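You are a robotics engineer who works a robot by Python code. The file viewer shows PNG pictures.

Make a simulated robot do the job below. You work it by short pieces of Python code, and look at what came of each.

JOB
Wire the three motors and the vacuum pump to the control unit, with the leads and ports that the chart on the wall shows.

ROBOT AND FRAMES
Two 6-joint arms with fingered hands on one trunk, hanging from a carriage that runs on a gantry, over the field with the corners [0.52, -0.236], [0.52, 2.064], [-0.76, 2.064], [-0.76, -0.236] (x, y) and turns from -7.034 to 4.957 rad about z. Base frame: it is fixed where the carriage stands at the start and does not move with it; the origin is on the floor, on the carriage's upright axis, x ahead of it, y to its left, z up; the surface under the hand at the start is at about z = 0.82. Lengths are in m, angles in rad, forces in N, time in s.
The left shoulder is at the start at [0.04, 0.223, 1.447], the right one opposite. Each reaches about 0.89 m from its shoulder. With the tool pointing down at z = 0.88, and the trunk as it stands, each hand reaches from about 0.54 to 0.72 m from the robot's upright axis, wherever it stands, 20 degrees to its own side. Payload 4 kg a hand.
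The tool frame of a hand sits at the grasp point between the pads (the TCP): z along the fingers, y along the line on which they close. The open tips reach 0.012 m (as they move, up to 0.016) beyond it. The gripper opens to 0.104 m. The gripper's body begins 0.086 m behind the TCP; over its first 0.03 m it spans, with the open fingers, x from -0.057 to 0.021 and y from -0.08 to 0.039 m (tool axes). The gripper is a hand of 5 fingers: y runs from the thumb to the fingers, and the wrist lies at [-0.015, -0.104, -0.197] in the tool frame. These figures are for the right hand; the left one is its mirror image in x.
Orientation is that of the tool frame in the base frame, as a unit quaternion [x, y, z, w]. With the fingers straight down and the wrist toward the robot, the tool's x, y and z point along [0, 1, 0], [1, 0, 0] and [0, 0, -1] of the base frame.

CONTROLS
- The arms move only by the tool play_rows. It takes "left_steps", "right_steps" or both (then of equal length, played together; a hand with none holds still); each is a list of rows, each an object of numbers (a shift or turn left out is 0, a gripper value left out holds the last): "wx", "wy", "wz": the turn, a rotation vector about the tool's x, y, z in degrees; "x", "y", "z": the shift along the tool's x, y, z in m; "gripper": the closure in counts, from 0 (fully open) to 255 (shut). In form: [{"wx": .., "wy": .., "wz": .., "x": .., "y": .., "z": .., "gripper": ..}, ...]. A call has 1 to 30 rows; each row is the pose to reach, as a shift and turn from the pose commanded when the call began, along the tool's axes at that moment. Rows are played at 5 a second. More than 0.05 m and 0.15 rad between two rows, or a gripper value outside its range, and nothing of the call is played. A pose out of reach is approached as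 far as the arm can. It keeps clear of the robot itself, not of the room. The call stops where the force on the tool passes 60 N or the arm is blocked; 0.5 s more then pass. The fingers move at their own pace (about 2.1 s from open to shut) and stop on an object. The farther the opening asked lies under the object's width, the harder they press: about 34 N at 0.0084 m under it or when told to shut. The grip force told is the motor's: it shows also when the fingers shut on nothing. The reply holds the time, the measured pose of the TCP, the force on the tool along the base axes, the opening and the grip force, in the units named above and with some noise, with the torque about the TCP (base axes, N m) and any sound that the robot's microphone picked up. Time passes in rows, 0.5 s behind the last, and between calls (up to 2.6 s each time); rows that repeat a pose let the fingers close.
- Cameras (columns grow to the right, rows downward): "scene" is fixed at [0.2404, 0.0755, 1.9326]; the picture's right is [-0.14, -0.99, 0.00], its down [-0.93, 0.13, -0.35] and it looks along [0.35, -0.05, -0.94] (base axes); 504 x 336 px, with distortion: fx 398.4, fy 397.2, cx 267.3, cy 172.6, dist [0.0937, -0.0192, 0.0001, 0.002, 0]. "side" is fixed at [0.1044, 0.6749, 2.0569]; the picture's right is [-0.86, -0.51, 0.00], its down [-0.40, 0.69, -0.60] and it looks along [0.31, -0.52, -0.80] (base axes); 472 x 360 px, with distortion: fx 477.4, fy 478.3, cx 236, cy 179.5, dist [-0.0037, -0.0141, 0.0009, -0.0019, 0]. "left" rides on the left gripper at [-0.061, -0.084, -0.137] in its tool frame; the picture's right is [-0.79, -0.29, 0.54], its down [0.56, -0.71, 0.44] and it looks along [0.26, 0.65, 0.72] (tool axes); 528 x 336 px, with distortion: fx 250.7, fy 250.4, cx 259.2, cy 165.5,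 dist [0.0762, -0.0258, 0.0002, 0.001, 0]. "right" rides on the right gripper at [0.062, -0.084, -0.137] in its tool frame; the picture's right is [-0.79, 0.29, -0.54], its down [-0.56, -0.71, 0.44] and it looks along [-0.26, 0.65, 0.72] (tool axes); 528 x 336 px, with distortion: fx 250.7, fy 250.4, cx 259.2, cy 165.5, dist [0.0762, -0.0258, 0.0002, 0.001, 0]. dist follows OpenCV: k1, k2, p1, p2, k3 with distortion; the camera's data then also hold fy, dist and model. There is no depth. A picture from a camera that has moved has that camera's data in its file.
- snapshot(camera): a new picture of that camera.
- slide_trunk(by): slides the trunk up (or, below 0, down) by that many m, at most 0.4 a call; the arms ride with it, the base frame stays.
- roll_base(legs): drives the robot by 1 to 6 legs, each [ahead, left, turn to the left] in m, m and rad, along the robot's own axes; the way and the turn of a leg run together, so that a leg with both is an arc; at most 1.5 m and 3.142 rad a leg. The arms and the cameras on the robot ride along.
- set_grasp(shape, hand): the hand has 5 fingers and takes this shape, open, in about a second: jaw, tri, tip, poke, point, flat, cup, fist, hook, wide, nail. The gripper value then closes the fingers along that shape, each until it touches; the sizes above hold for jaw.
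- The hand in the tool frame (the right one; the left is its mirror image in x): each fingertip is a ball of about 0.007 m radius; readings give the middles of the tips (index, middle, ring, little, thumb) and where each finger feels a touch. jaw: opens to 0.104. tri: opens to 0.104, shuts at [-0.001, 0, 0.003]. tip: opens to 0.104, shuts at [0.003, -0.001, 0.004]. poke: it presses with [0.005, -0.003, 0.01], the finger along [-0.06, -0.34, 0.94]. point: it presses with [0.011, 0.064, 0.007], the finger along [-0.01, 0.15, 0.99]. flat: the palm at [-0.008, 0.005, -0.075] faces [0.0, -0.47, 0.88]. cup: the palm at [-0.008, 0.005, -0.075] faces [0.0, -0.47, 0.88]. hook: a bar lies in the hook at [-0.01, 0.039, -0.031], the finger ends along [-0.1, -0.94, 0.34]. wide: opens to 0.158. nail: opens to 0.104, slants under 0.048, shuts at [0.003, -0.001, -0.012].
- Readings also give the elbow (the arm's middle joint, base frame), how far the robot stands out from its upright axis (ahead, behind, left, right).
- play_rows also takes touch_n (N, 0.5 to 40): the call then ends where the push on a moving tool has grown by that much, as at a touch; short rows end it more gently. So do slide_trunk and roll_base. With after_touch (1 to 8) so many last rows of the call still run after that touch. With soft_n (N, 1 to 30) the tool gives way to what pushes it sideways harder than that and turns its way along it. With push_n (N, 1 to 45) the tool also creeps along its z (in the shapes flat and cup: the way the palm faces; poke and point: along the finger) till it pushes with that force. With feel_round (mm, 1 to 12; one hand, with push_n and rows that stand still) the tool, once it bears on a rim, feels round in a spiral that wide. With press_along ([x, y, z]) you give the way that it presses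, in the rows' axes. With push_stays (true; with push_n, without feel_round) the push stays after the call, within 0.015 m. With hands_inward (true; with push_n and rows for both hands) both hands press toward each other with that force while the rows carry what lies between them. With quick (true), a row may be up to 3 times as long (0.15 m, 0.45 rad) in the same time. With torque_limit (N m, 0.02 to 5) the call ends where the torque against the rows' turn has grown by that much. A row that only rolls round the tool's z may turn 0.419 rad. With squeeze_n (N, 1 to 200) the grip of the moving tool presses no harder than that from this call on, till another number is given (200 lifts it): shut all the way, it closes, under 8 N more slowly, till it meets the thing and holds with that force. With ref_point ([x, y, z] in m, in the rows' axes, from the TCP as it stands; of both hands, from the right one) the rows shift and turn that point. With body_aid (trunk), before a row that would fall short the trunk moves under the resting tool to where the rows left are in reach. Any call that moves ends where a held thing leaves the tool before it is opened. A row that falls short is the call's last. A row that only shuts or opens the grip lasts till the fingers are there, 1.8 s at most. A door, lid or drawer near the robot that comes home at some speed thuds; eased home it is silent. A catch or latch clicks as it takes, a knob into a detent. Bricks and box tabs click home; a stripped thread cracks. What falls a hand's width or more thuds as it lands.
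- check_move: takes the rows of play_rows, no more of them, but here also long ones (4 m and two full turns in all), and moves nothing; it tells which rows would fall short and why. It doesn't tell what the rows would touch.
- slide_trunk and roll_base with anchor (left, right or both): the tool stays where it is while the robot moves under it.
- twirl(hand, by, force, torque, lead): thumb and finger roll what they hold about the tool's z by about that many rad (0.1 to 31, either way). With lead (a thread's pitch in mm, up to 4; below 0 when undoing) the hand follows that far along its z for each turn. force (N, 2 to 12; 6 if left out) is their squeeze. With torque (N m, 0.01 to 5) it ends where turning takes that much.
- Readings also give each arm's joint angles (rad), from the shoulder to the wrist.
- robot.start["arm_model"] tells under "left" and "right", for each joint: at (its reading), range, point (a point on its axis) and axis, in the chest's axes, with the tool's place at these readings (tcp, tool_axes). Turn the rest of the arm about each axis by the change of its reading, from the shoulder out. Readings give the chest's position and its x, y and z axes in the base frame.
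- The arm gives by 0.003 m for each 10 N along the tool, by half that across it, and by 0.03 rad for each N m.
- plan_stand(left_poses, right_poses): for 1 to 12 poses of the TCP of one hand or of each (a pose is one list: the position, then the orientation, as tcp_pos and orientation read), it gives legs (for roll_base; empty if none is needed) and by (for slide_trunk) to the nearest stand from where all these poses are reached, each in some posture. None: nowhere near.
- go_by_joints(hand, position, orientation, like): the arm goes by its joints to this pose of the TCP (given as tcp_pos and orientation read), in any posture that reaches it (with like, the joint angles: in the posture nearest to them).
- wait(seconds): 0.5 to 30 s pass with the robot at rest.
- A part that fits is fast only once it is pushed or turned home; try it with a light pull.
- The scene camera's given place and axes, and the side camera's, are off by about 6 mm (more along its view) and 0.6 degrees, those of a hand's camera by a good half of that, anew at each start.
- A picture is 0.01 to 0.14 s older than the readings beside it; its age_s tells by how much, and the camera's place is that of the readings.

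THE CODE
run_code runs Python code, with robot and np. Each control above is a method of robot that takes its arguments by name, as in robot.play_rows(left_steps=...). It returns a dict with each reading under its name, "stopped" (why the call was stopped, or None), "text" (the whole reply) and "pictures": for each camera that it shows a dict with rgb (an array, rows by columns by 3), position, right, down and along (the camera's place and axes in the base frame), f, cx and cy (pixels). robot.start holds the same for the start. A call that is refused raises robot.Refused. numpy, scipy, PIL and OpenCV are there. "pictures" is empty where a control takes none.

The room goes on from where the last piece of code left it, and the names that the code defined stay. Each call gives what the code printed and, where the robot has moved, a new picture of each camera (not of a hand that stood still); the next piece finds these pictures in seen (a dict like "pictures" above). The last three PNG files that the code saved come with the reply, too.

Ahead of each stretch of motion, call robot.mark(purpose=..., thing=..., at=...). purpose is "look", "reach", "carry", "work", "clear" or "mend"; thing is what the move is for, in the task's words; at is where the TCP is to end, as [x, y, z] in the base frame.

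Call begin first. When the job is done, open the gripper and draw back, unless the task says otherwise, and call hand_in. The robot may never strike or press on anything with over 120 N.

Request:
begin()

```text
The code runs in /workdir/runs/start0.
clock: 0.0
left_tcp_pos: [0.5924, 0.4251, 1.0518]
left_orientation: [0.707, 0.707, 0.0, 0.0]
left_ft_force: [0.4, 0.4, 0.0]
left_moment: [0.03, 0.0, -0.01]
left_width: 0.104
left_finger_force: 0.1
left_shape: jaw
left_fingertips: [[-0.0105, 0.0573, 0.003], [0.01, 0.0593, 0.0028], [0.0312, 0.0591, -0.0003], [0.0553, 0.055, -0.0177], [-0.0003, -0.0593, 0.002]]
left_joint angles: [0.398, 0.408, 0.0, 1.529, 0.414, -1.285, -0.017]
left_elbow: [0.1907, 0.3595, 1.1667]
right_tcp_pos: [0.461, -0.2991, 1.1735]
right_orientation: [0.707, 0.707, 0.0, 0.0]
right_ft_force: [-0.4, 0.5, 0.7]
right_moment: [-0.02, 0.02, -0.02]
right_width: 0.1035
right_finger_force: 0.1
right_shape: jaw
right_fingertips: [[0.011, 0.0573, 0.0038], [-0.0099, 0.0585, 0.0036], [-0.0309, 0.0583, 0.0002], [-0.0546, 0.055, -0.0183], [0.0001, -0.0585, 0.0025]]
right_joint angles: [0.255, 0.187, 0.0, 2.306, 0.183, -1.904, 0.133]
right_elbow: [0.155, -0.2851, 1.1275]
trunk travel left (down, up): [-0.7, 0.1]
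robot x, y, heading: [0.001, 0.0017, -0.003]
stands out: [0.668, 0.094, 0.487, 0.362]
chest position: [0.0004, -0.0005, 1.4467]
chest axes: [[1.0, 0.0, 0.0], [0.0, 1.0, 0.0], [0.0, 0.0, 1.0]]
at 0 s; pictures: scene, right, left, side
```

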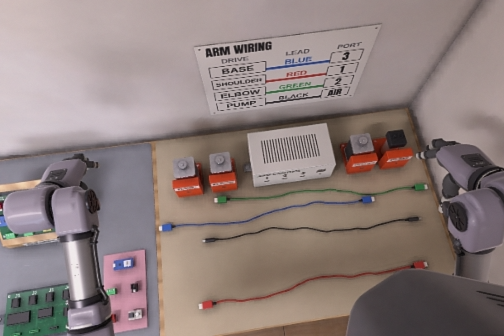

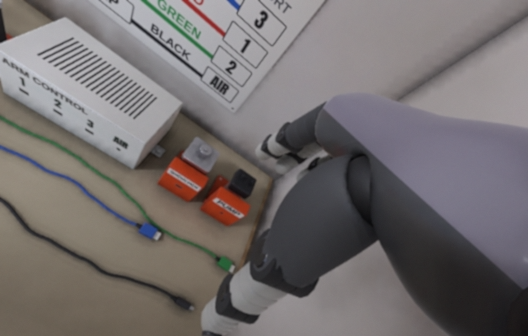

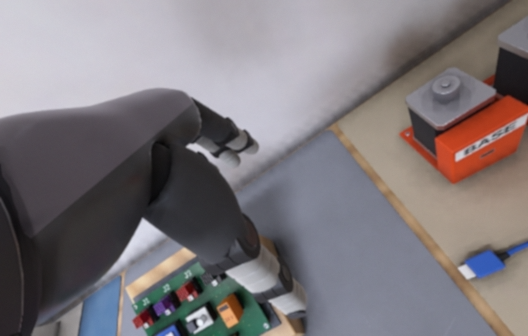

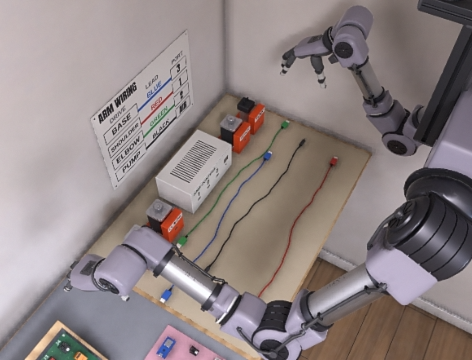

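```python
import numpy as np, cv2, json
from PIL import Image
print(robot.start.keys())
for k,v in robot.start.items():
    if k not in ('pictures','text'): print(k, v)
P=robot.start['pictures']
for k,p in P.items():
    print(k,{a:(b if a!='rgb' else b.shape) for a,b in p.items()})
def up(p,box=None,s=3,name='a.png'):
    im=p['rgb'] if isinstance(p,dict) else p
    if box is not None:
        im=im[box[1]:box[3],box[0]:box[2]]
    im=cv2.resize(np.ascontiguousarray(im),None,fx=s,fy=s,interpolation=cv2.INTER_CUBIC)
    Image.fromarray(im).save(name)
up(P['scene'],(140,10,460,336),4,'a.png')
up(P['right'],(0,0,300,336),4,'b.png')
up(P['side'],(80,20,380,330),4,'c.png')
```

```text
dict_keys(['stopped', 'text', 'clock', 'left_tcp_pos', 'left_orientation', 'left_ft_force', 'left_moment', 'left_width', 'left_finger_force', 'left_shape', 'left_fingertips', 'left_joint angles', 'left_elbow', 'right_tcp_pos', 'right_orientation', 'right_ft_force', 'right_moment', 'right_width', 'right_finger_force', 'right_shape', 'right_fingertips', 'right_joint angles', 'right_elbow', 'trunk travel left (down, up)', 'robot x, y, heading', 'stands out', 'chest position', 'chest axes', 'pictures', 'arm_model'])
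stopped None
clock 0.0
left_tcp_pos [0.5924, 0.4251, 1.0518]
left_orientation [0.707, 0.707, 0.0, 0.0]
left_ft_force [0.4, 0.4, 0.0]
left_moment [0.03, 0.0, -0.01]
left_width 0.104
left_finger_force 0.1
left_shape jaw
left_fingertips [[-0.0105, 0.0573, 0.003], [0.01, 0.0593, 0.0028], [0.0312, 0.0591, -0.0003], [0.0553, 0.055, -0.0177], [-0.0003, -0.0593, 0.002]]
left_joint angles [0.398, 0.408, 0.0, 1.529, 0.414, -1.285, -0.017]
left_elbow [0.1907, 0.3595, 1.1667]
right_tcp_pos [0.461, -0.2991, 1.1735]
right_orientation [0.707, 0.707, 0.0, 0.0]
right_ft_force [-0.4, 0.5, 0.7]
right_moment [-0.02, 0.02, -0.02]
right_width 0.1035
right_finger_force 0.1
right_shape jaw
right_fingertips [[0.011, 0.0573, 0.0038], [-0.0099, 0.0585, 0.0036], [-0.0309, 0.0583, 0.0002], [-0.0546, 0.055, -0.0183], [0.0001, -0.0585, 0.0025]]
right_joint angles [0.255, 0.187, 0.0, 2.306, 0.183, -1.904, 0.133]
right_elbow [0.155, -0.2851, 1.1275]
trunk travel left (down, up) [-0.7, 0.1]
robot x, y, heading [0.001, 0.0017, -0.003]
stands out [0.668, 0.094, 0.487, 0.362]
chest position [0.0004, -0.0005, 1.4467]
chest axes [[1.0, 0.0, 0.0], [0.0, 1.0, 0.0], [0.0, 0.0, 1.0]]
arm_model {'left': {'at': [0.39794, 0.40928, 0.0, 1.52856, 0.41382, -1.28421, -0.01745], 'range': [[-1.15192, 2.96706], [-0.40143, 2.56563], [0.0, 0.0], [0.03491, 2.51327], [-2.86234, 2.86234], [-2.00713, 2.00713], [-3.00197, 3.00197]], 'point': [[0.04, 0.1524, 0.0], [0.04, 0.223, 0.0], [0.0767, 0.2641, -0.0873], [0.1902, 0.3599, -0.2793], [0.2923, 0.3736, -0.2706], [0.488, 0.4397, -0.1975], [0.5211, 0.4397, -0.2414]], 'axis': [[0.0, -1.0, 0.0], [0.9219, 0.0, 0.3875], [0.0, 0.0, 0.0], [0.1542, -0.9174, -0.3668], [-0.9361, -0.0168, -0.3514], [0.014, -0.9998, 0.0104], [-0.6018, -0.0001, 0.7986]], 'slides': [False, False, False, False,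 False, False, False], 'tcp': [0.5925, 0.4247, -0.3947], 'tool_axes': [[-0.0001, 1.0, 0.0], [1.0, 0.0001, 0.0], [0.0, 0.0, -1.0]]}, 'right': {'at': [0.25534, 0.18762, 0.0, 2.30593, 0.18343, -1.90381, 0.13247], 'range': [[-1.15192, 2.96706], [-0.40143, 2.56563], [0.0, 0.0], [0.03491, 2.51327], [-2.86234, 2.86234], [-2.00713, 2.00713], [-3.00197, 3.00197]], 'point': [[0.04, -0.1523, 0.0], [0.04, -0.223, 0.0], [0.0656, -0.2422, -0.0981], [0.1547, -0.2872, -0.3195], [0.2344, -0.279, -0.2542], [0.3568, -0.3147, -0.0759], [0.3899, -0.3148, -0.1199]], 'axis': [[0.0, -1.0, 0.0], [-0.9676, 0.0, -0.2525], [0.0, 0.0, 0.0], [-0.0471, -0.9825, 0.1805], [0.5514, 0.1251, 0.8248], [0.1056, -0.9912, 0.0797], [0.6019, -0.0001, -0.7986]], 'slides': [False, False, False, False, False, False, False], 'tcp': [0.4612, -0.2998, -0.2732], 'tool_axes': [[-0.0001, 1.0, -0.0002], [1.0, 0.0001, 0.0001], [0.0001, -0.0002, -1.0]]}}
scene {'position': array([0.2404, 0.0755, 1.9326]), 'right': array([-0.1389, -0.9903,  0.    ]), 'down': array([-0.928 ,  0.1301, -0.349 ]), 'along': array([ 0.3456, -0.0485, -0.9371]), 'f': 398.4, 'cx': 267.3, 'cy': 172.6, 'fy': 397.2, 'dist': array([ 0.0937, -0.0192,  0.0001,  0.002 ,  0.    ]), 'model': 'radial', 'age_s': 0.106, 'rgb': (336, 504, 3)}
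right {'position': array([ 0.3771, -0.2371,  1.3124]), 'right': array([ 0.29  , -0.7876,  0.5438]), 'down': array([-0.7063, -0.5595, -0.4337]), 'along': array([ 0.6457, -0.2582, -0.7186]), 'f': 250.7, 'cx': 259.2, 'cy': 165.5, 'fy': 250.4, 'dist': array([ 0.0762, -0.0258,  0.0002,  0.001 ,  0.    ]), 'model': 'radial', 'age_s': 0.096, 'rgb': (336, 528, 3)}
left {'position': array([0.5076, 0.3643, 1.1889]), 'right': array([-0.2885, -0.7894, -0.5419]), 'down': array([-0.7058,  0.5578, -0.4368]), 'along': array([ 0.647 ,  0.2565, -0.718 ]), 'f': 250.7, 'cx': 259.2, 'cy': 165.5, 'fy': 250.4, 'dist': array([ 0.0762, -0.0258,  0.0002,  0.001 ,  0.    ]), 'model': 'radial', 'age_s': 0.111, 'rgb': (336, 528, 3)}
side {'position': array([0.1044, 0.6749, 2.0569]), 'right': array([-0.8614, -0.5079,  0.    ]), 'down': array([-0.4046,  0.6862, -0.6045]), 'along': array([ 0.307 , -0.5207, -0.7966]), 'f': 477.4, 'cx': 236.0, 'cy': 179.5, 'fy': 478.3, 'dist': array([-0.0037, -0.0141,  0.0009, -0.0019,  0.    ]), 'model': 'radial', 'age_s': 0.093, 'rgb': (360, 472, 3)}
at 0 s; pictures: a.png, b.png, c.png
```

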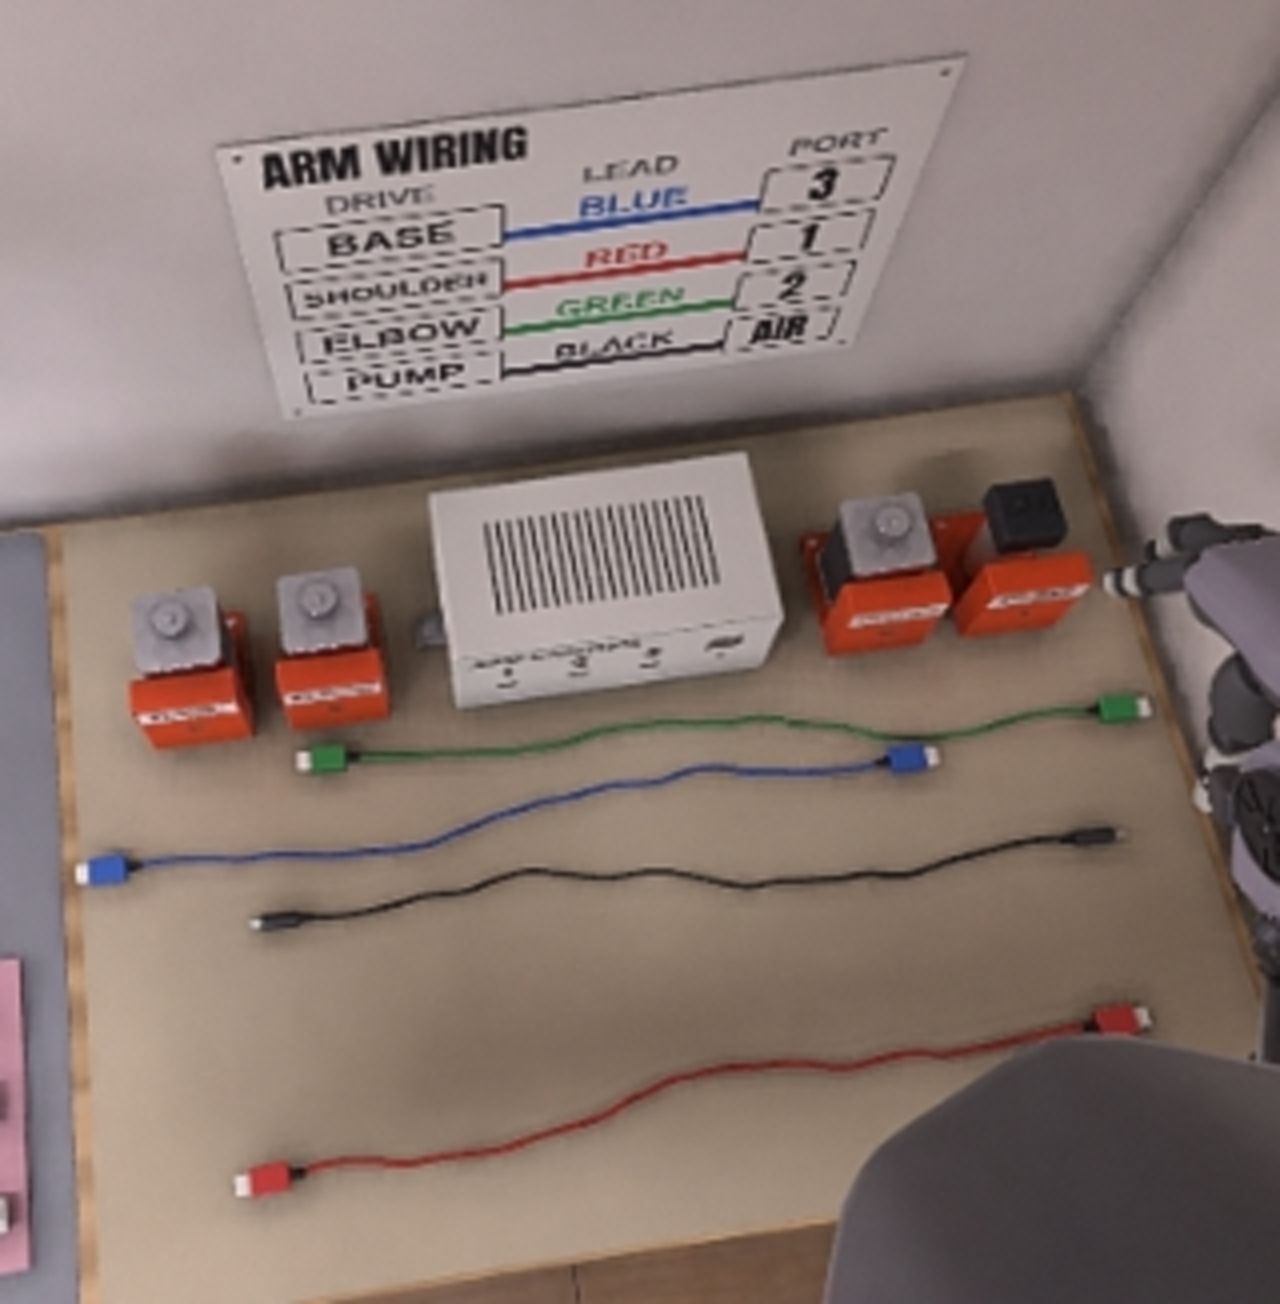

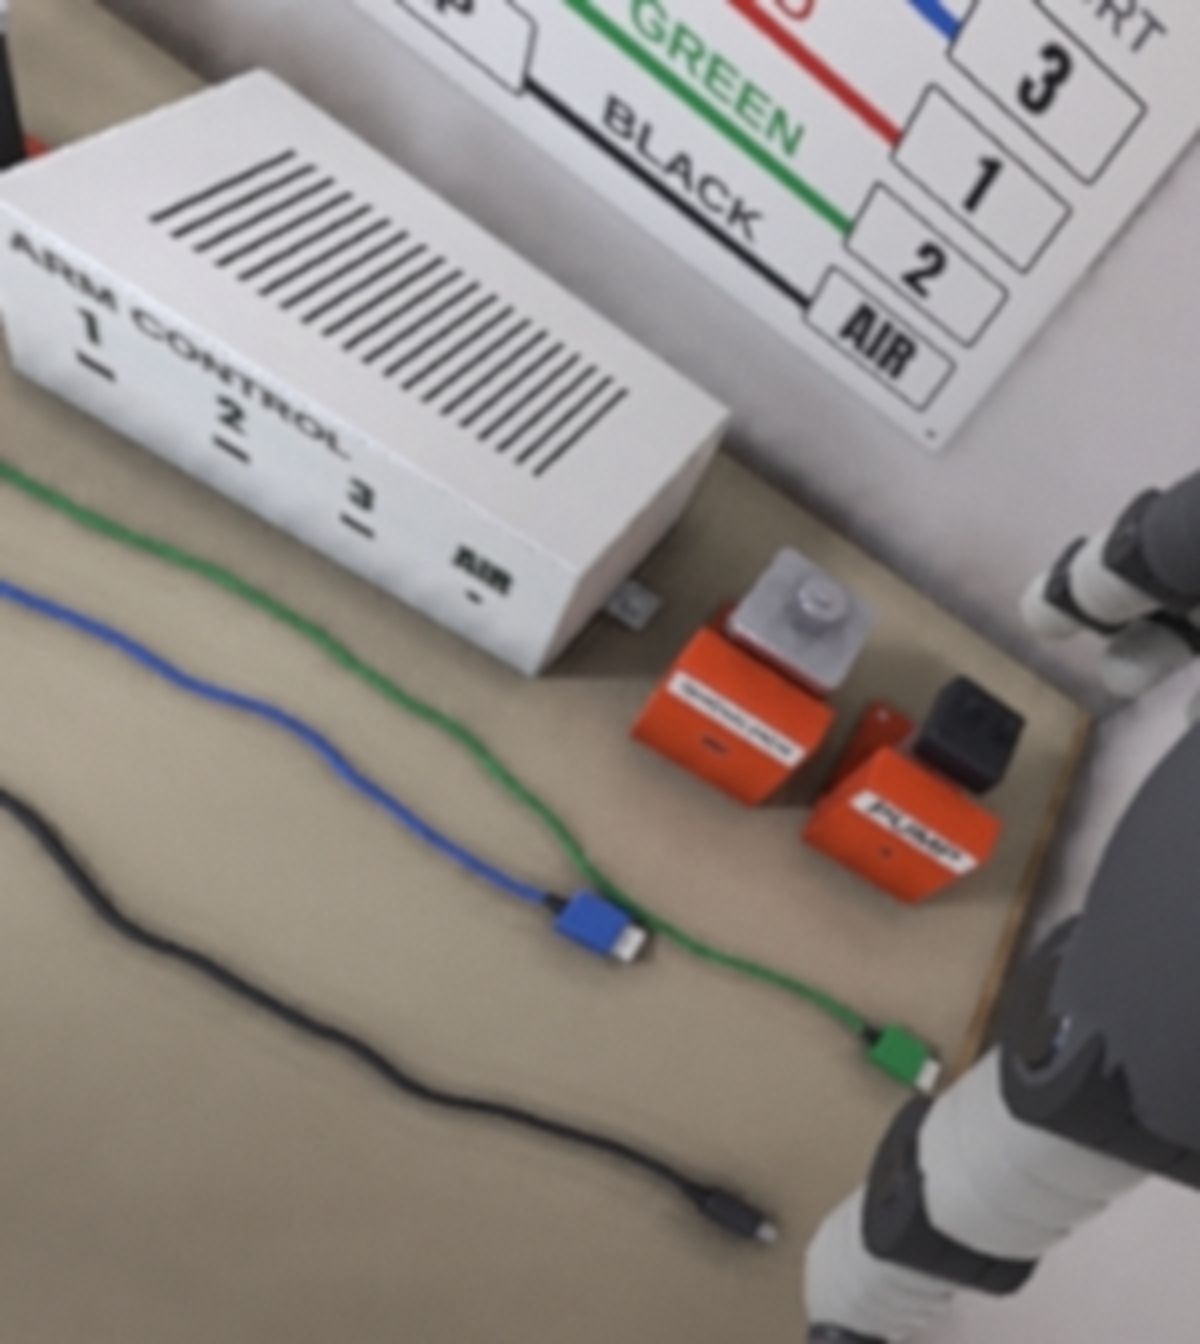

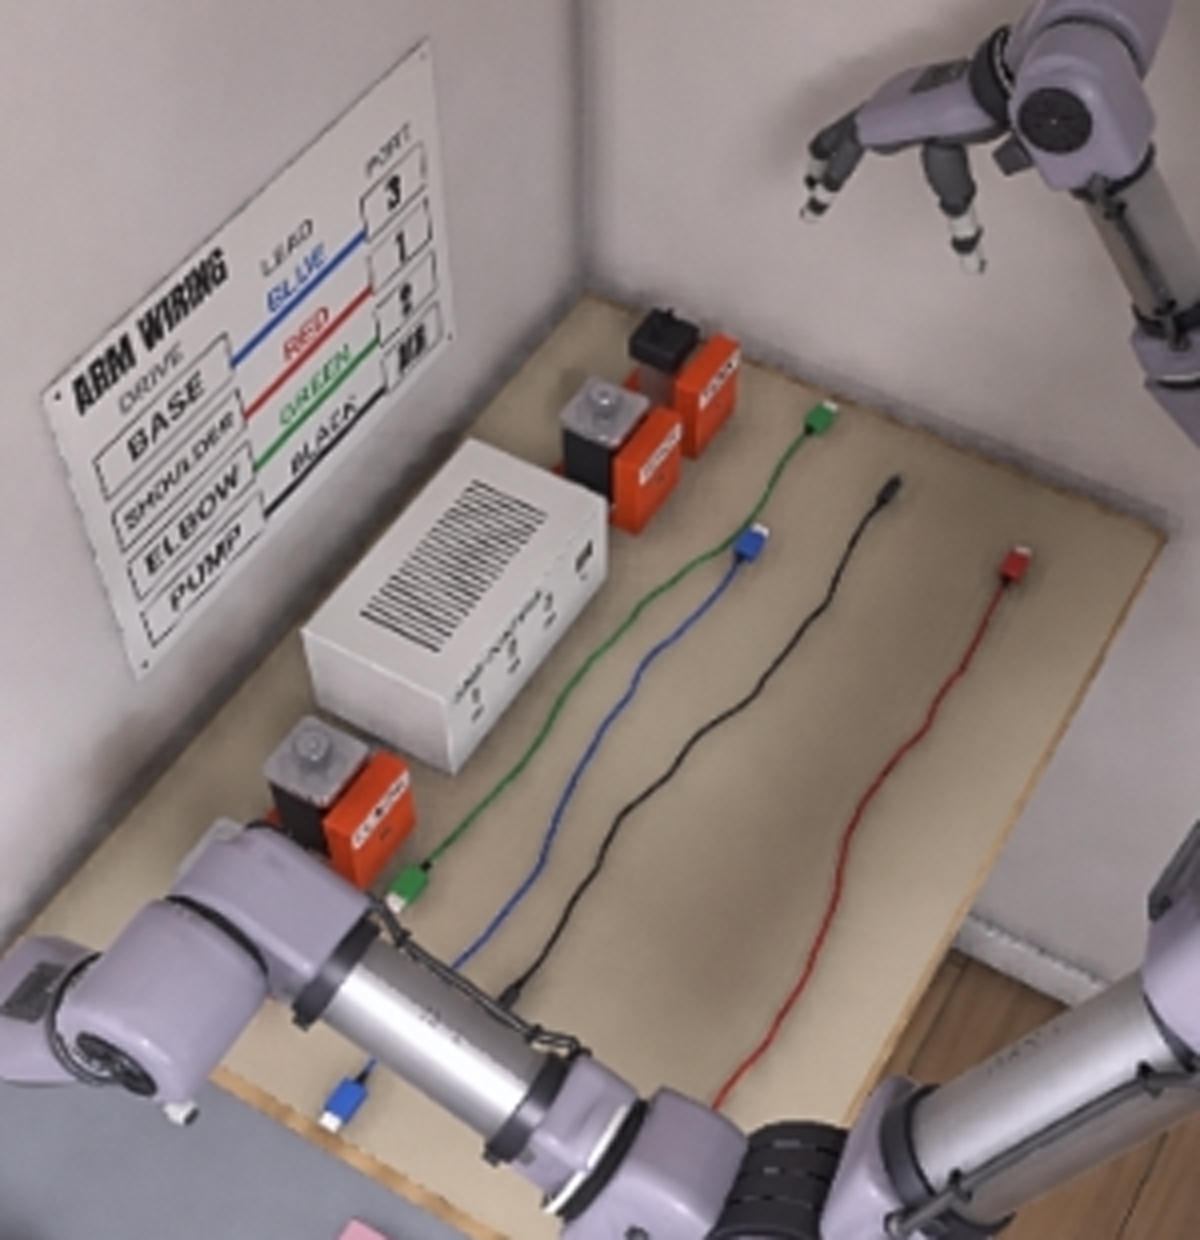

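```python
from scipy.spatial.transform import Rotation as Rot
np.set_printoptions(precision=4,suppress=True,linewidth=160)
def K(p): return np.array([[p['f'],0,p['cx']],[0,p.get('fy',p['f']),p['cy']],[0,0,1.]])
def Rc(p):
    R=np.stack([p['right'],p['down'],p['along']],1).astype(float)
    u,s,vt=np.linalg.svd(R); return u@vt
def ray(p,uv):
    n=cv2.undistortPointsIter(np.array([[uv]],float),K(p),np.array(p['dist'],float),None,None,(3,50,1e-9))[0,0]
    d=Rc(p)@np.array([n[0],n[1],1.]); return np.array(p['position'],float),d/np.linalg.norm(d)
def proj(p,X):
    X=np.atleast_2d(np.array(X,float)); Xc=(X-p['position'])@Rc(p)
    uv,_=cv2.projectPoints(Xc,np.zeros(3),np.zeros(3),K(p),np.array(p['dist'],float)); return uv[:,0].squeeze()
def onz(p,uv,z):
    o,d=ray(p,uv); return o+d*(z-o[2])/d[2]
def onplane(p,uv,n,c):
    o,d=ray(p,uv); n=np.array(n,float); return o+d*((c-n@o)/(n@d))
def tri(obs):
    A=np.zeros((3,3));b=np.zeros(3)
    for p,uv in obs:
        o,d=ray(p,uv); M=np.eye(3)-np.outer(d,d); A+=M;b+=M@o
    X=np.linalg.solve(A,b)
    return X,[np.round(proj(p,X)-np.array(uv),2) for p,uv in obs]
def snap(cam,n=6):
    ims=[];ps=[]
    for i in range(n):
        r=robot.snapshot(camera=cam); p=r['pictures'][cam]; ims.append(p['rgb'].astype(float)); ps.append(p)
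    q=dict(ps[-1]); q['rgb']=np.clip(np.mean(ims,0)+.5,0,255).astype(np.uint8); q['f32']=np.mean(ims,0)
    for k in ('position','right','down','along'): q[k]=np.mean([a[k] for a in ps],0)
    q['spread']=np.std([a['position'] for a in ps],0)
    q['r']={k:v for k,v in r.items() if k!='pictures'}
    return q
def grid(p,box,s,name,pts=None,step=10,gain=1.0):
    im=p['rgb'][box[1]:box[3],box[0]:box[2]].astype(float)*gain
    im=cv2.resize(np.clip(im,0,255).astype(np.uint8),None,fx=s,fy=s,interpolation=cv2.INTER_CUBIC)
    im=np.ascontiguousarray(im)
    T=lambda u,v:(int(round((u-box[0]+.5)*s-.5)),int(round((v-box[1]+.5)*s-.5)))
    for u in range((box[0]//step+1)*step,box[2],step):
        x=T(u,0)[0]; cv2.line(im,(x,0),(x,8),(255,255,0),1); cv2.putText(im,str(u),(x-12,20),0,0.38,(255,255,0),1)
    for v in range((box[1]//step+1)*step,box[3],step):
        y=T(0,v)[1]; cv2.line(im,(0,y),(8,y),(255,255,0),1); cv2.putText(im,str(v),(10,y+4),0,0.38,(255,255,0),1)
    if pts is not None:
        for q in np.atleast_2d(pts): cv2.drawMarker(im,T(*q),(0,255,255),cv2.MARKER_CROSS,7,1)
    if name: Image.fromarray(im).save(name)
    return im
S0={c:snap(c,8) for c in ('scene','side','right','left')}
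for c in S0: print(c,S0[c]['spread'],S0[c]['position'],S0[c]['r'].get('clock'))
print(S0['left']['r'])
grid(S0['scene'],(150,115,300,250),8,'a.png')
grid(S0['scene'],(290,100,440,235),8,'b.png')
grid(S0['left'],(380,40,528,310),5,'c.png')
```

```text
scene [0. 0. 0.] [0.2404 0.0755 1.9326] None
side [0. 0. 0.] [0.1044 0.6749 2.0569] None
right [0. 0. 0.] [ 0.3771 -0.2371  1.3124] None
left [0. 0. 0.] [0.5076 0.3643 1.1889] None
{'stopped': None, 'text': 'taken', 'taken': ''}
at 0 s; pictures: a.png, b.png, c.png
```

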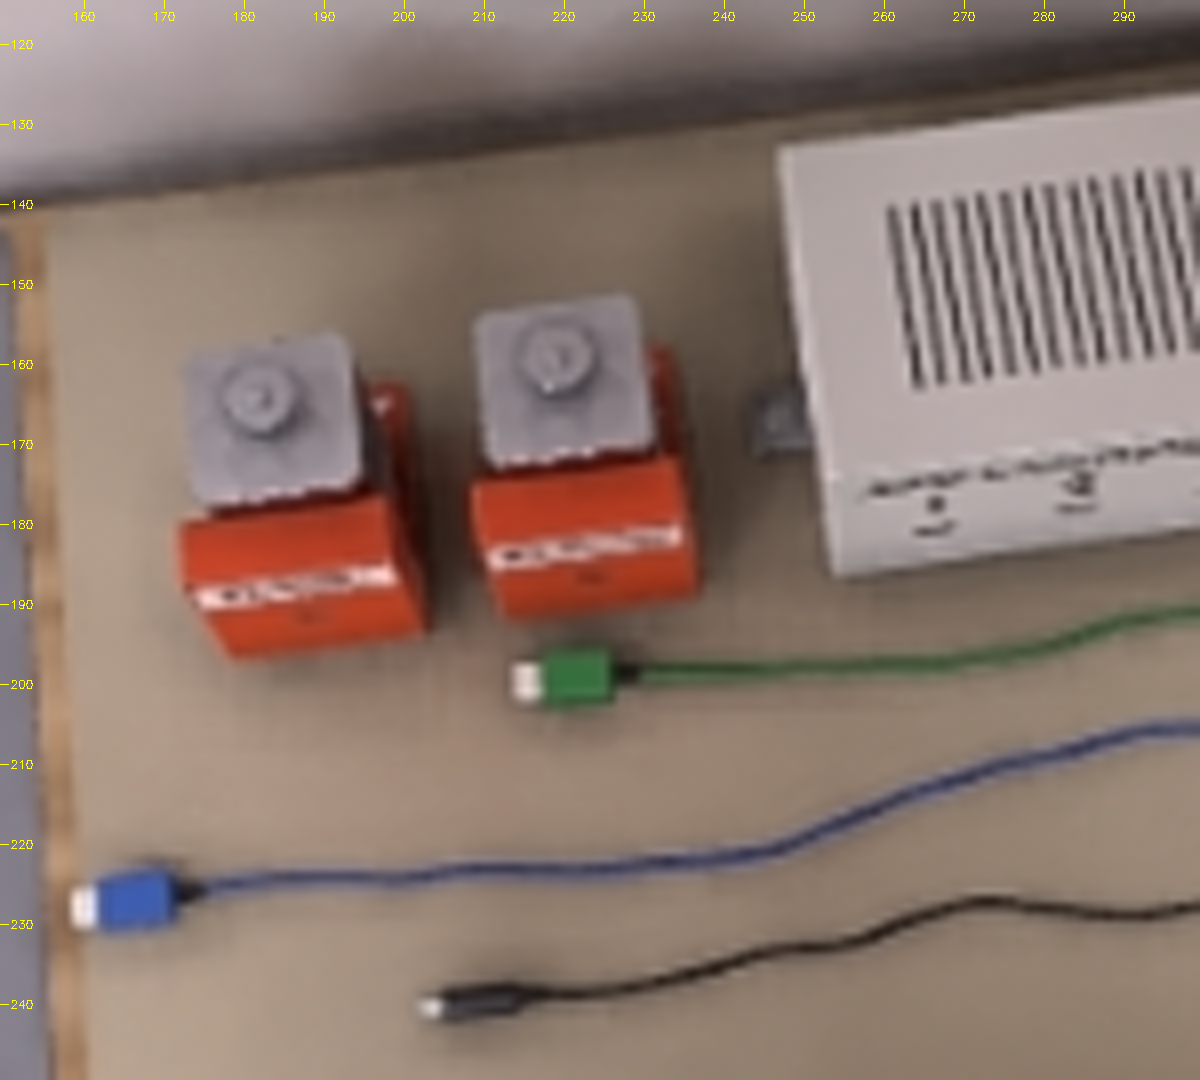

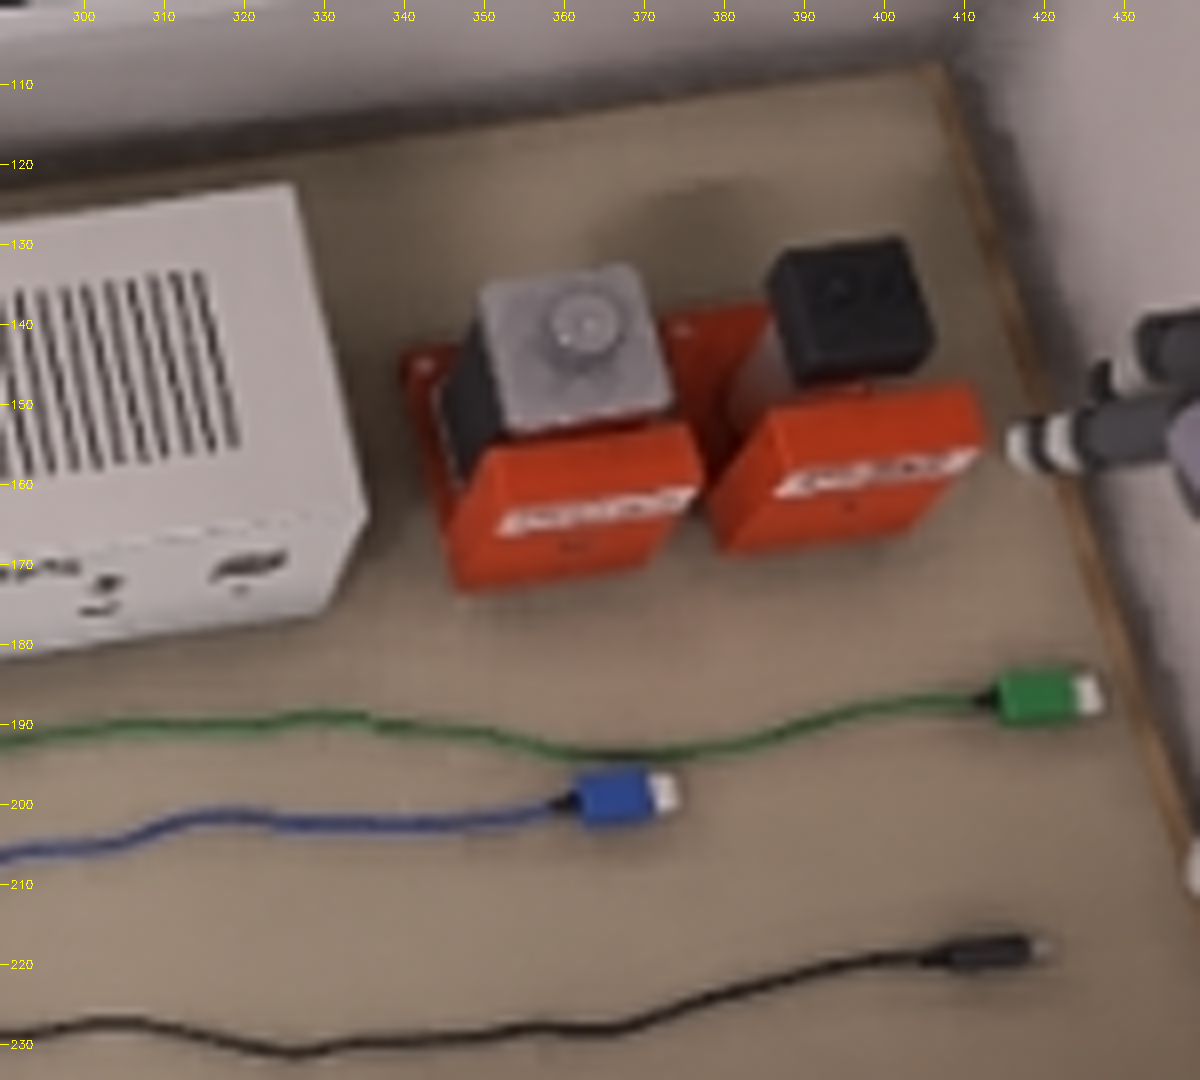

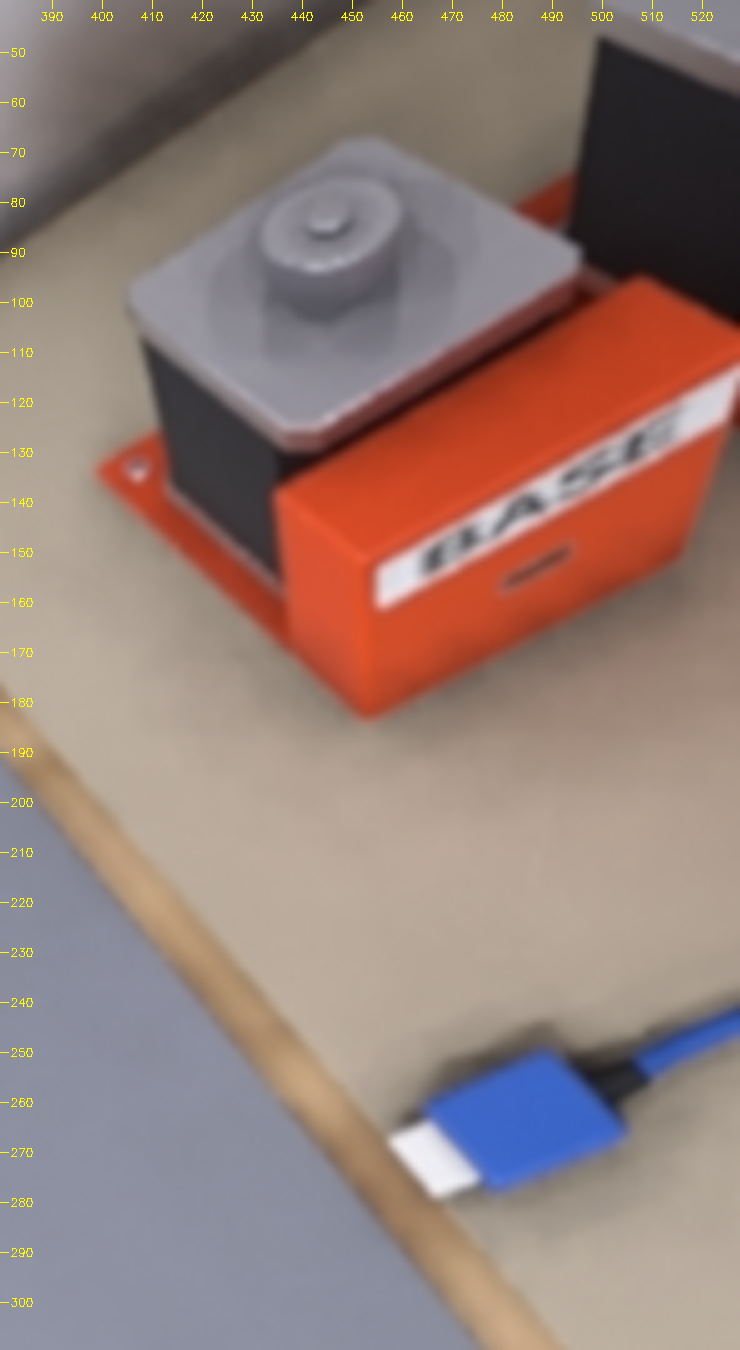

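```python
grid(S0['side'],(200,85,350,220),8,'a.png')
grid(S0['side'],(130,165,280,315),8,'b.png')
grid(S0['right'],(0,10,160,180),7,'c.png')
```

```text
at 0 s; pictures: a.png, b.png, c.png
```

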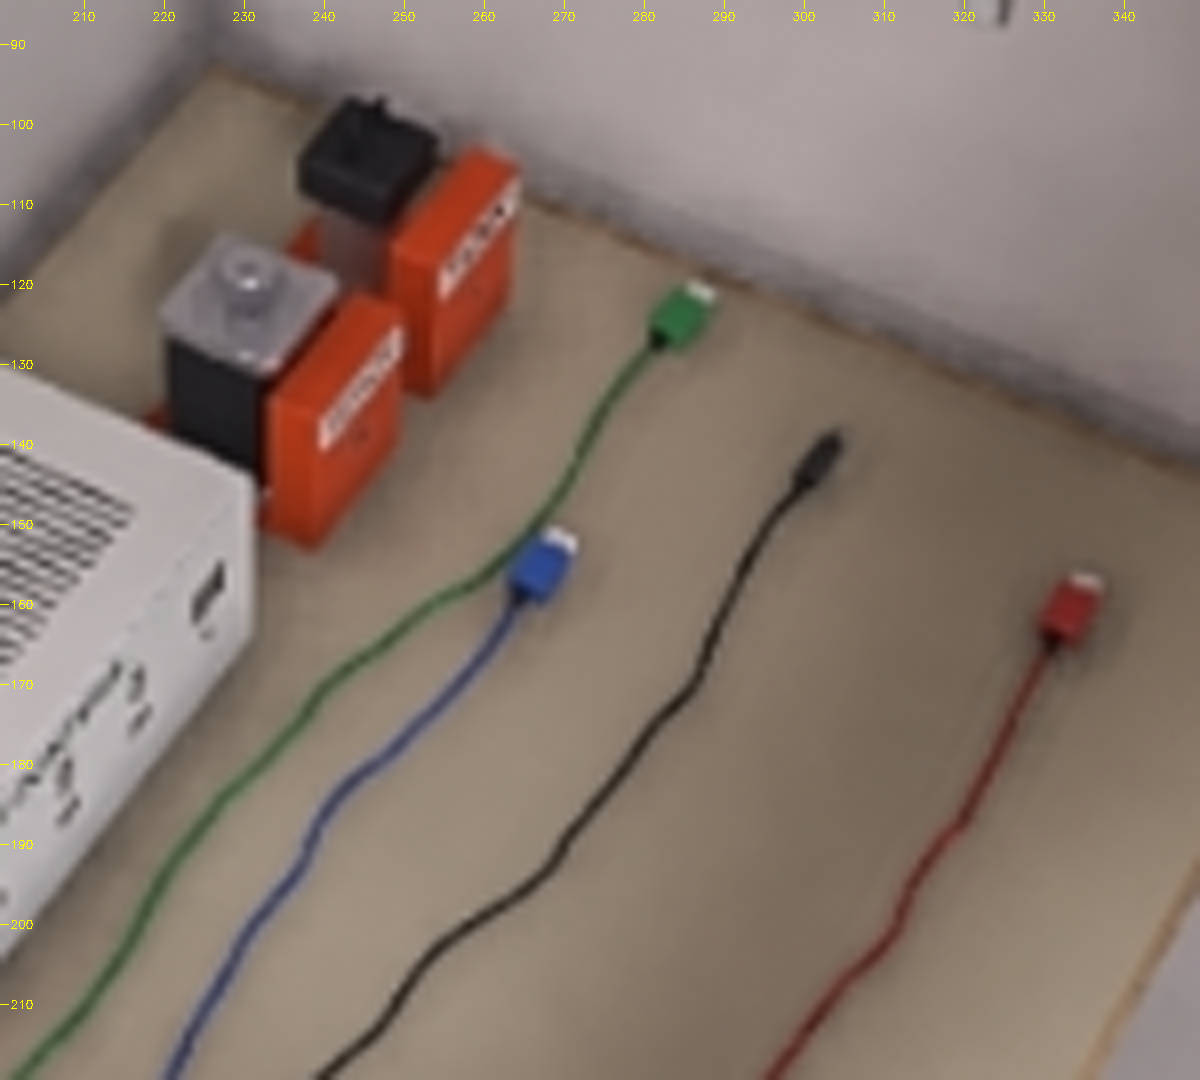

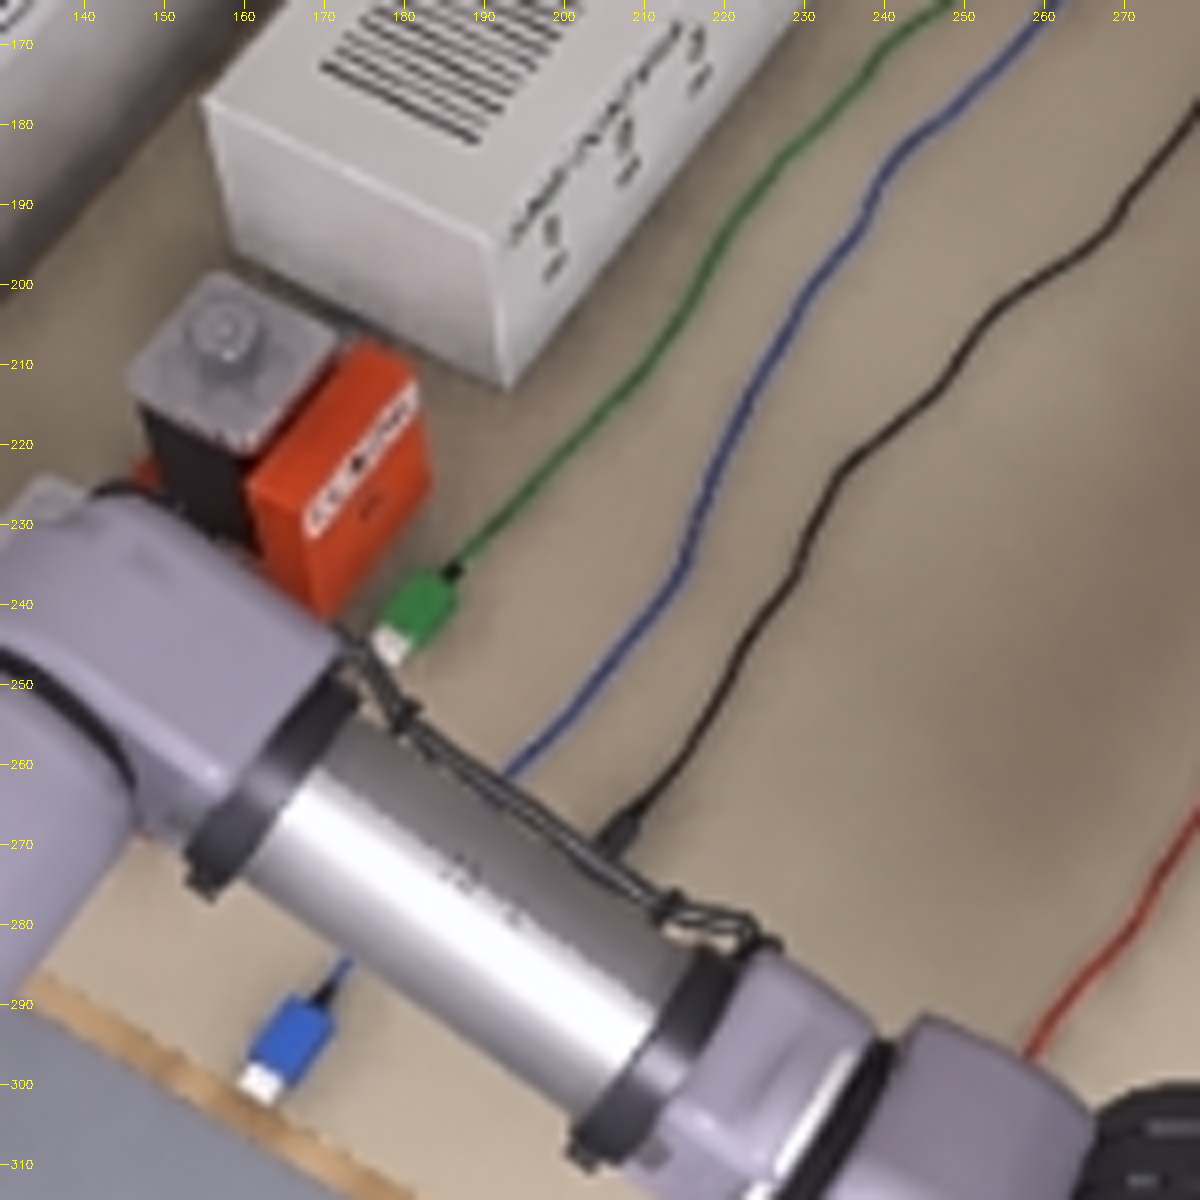

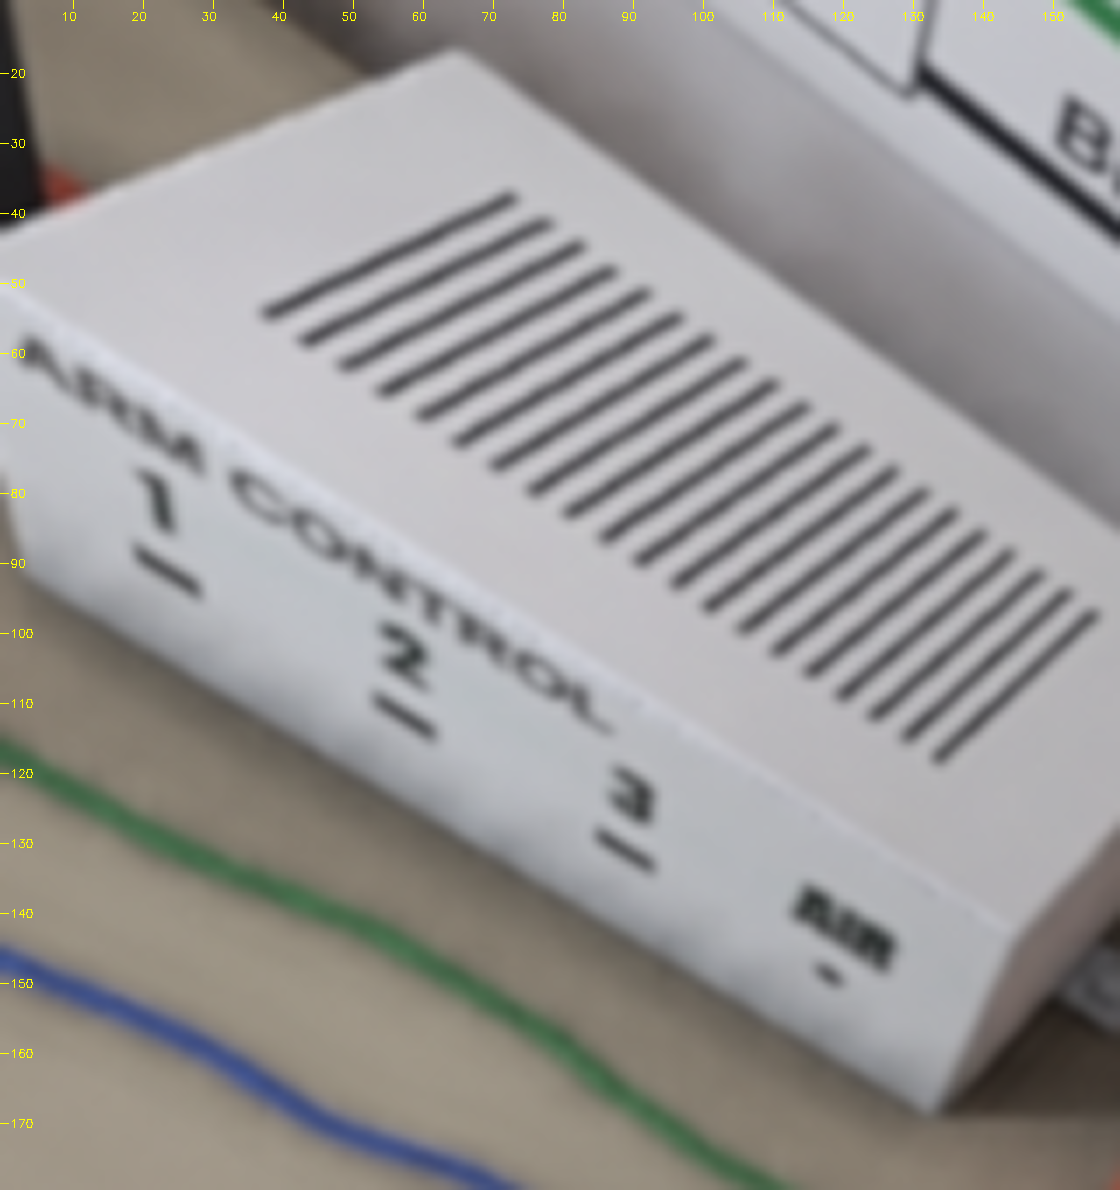

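```python
grid(S0['right'],(120,125,280,325),7,'a.png')
grid(S0['scene'],(180,250,450,325),5,'b.png')
grid(S0['scene'],(380,60,504,336),4,'c.png')
```

```text
at 0 s; pictures: a.png, b.png, c.png
```

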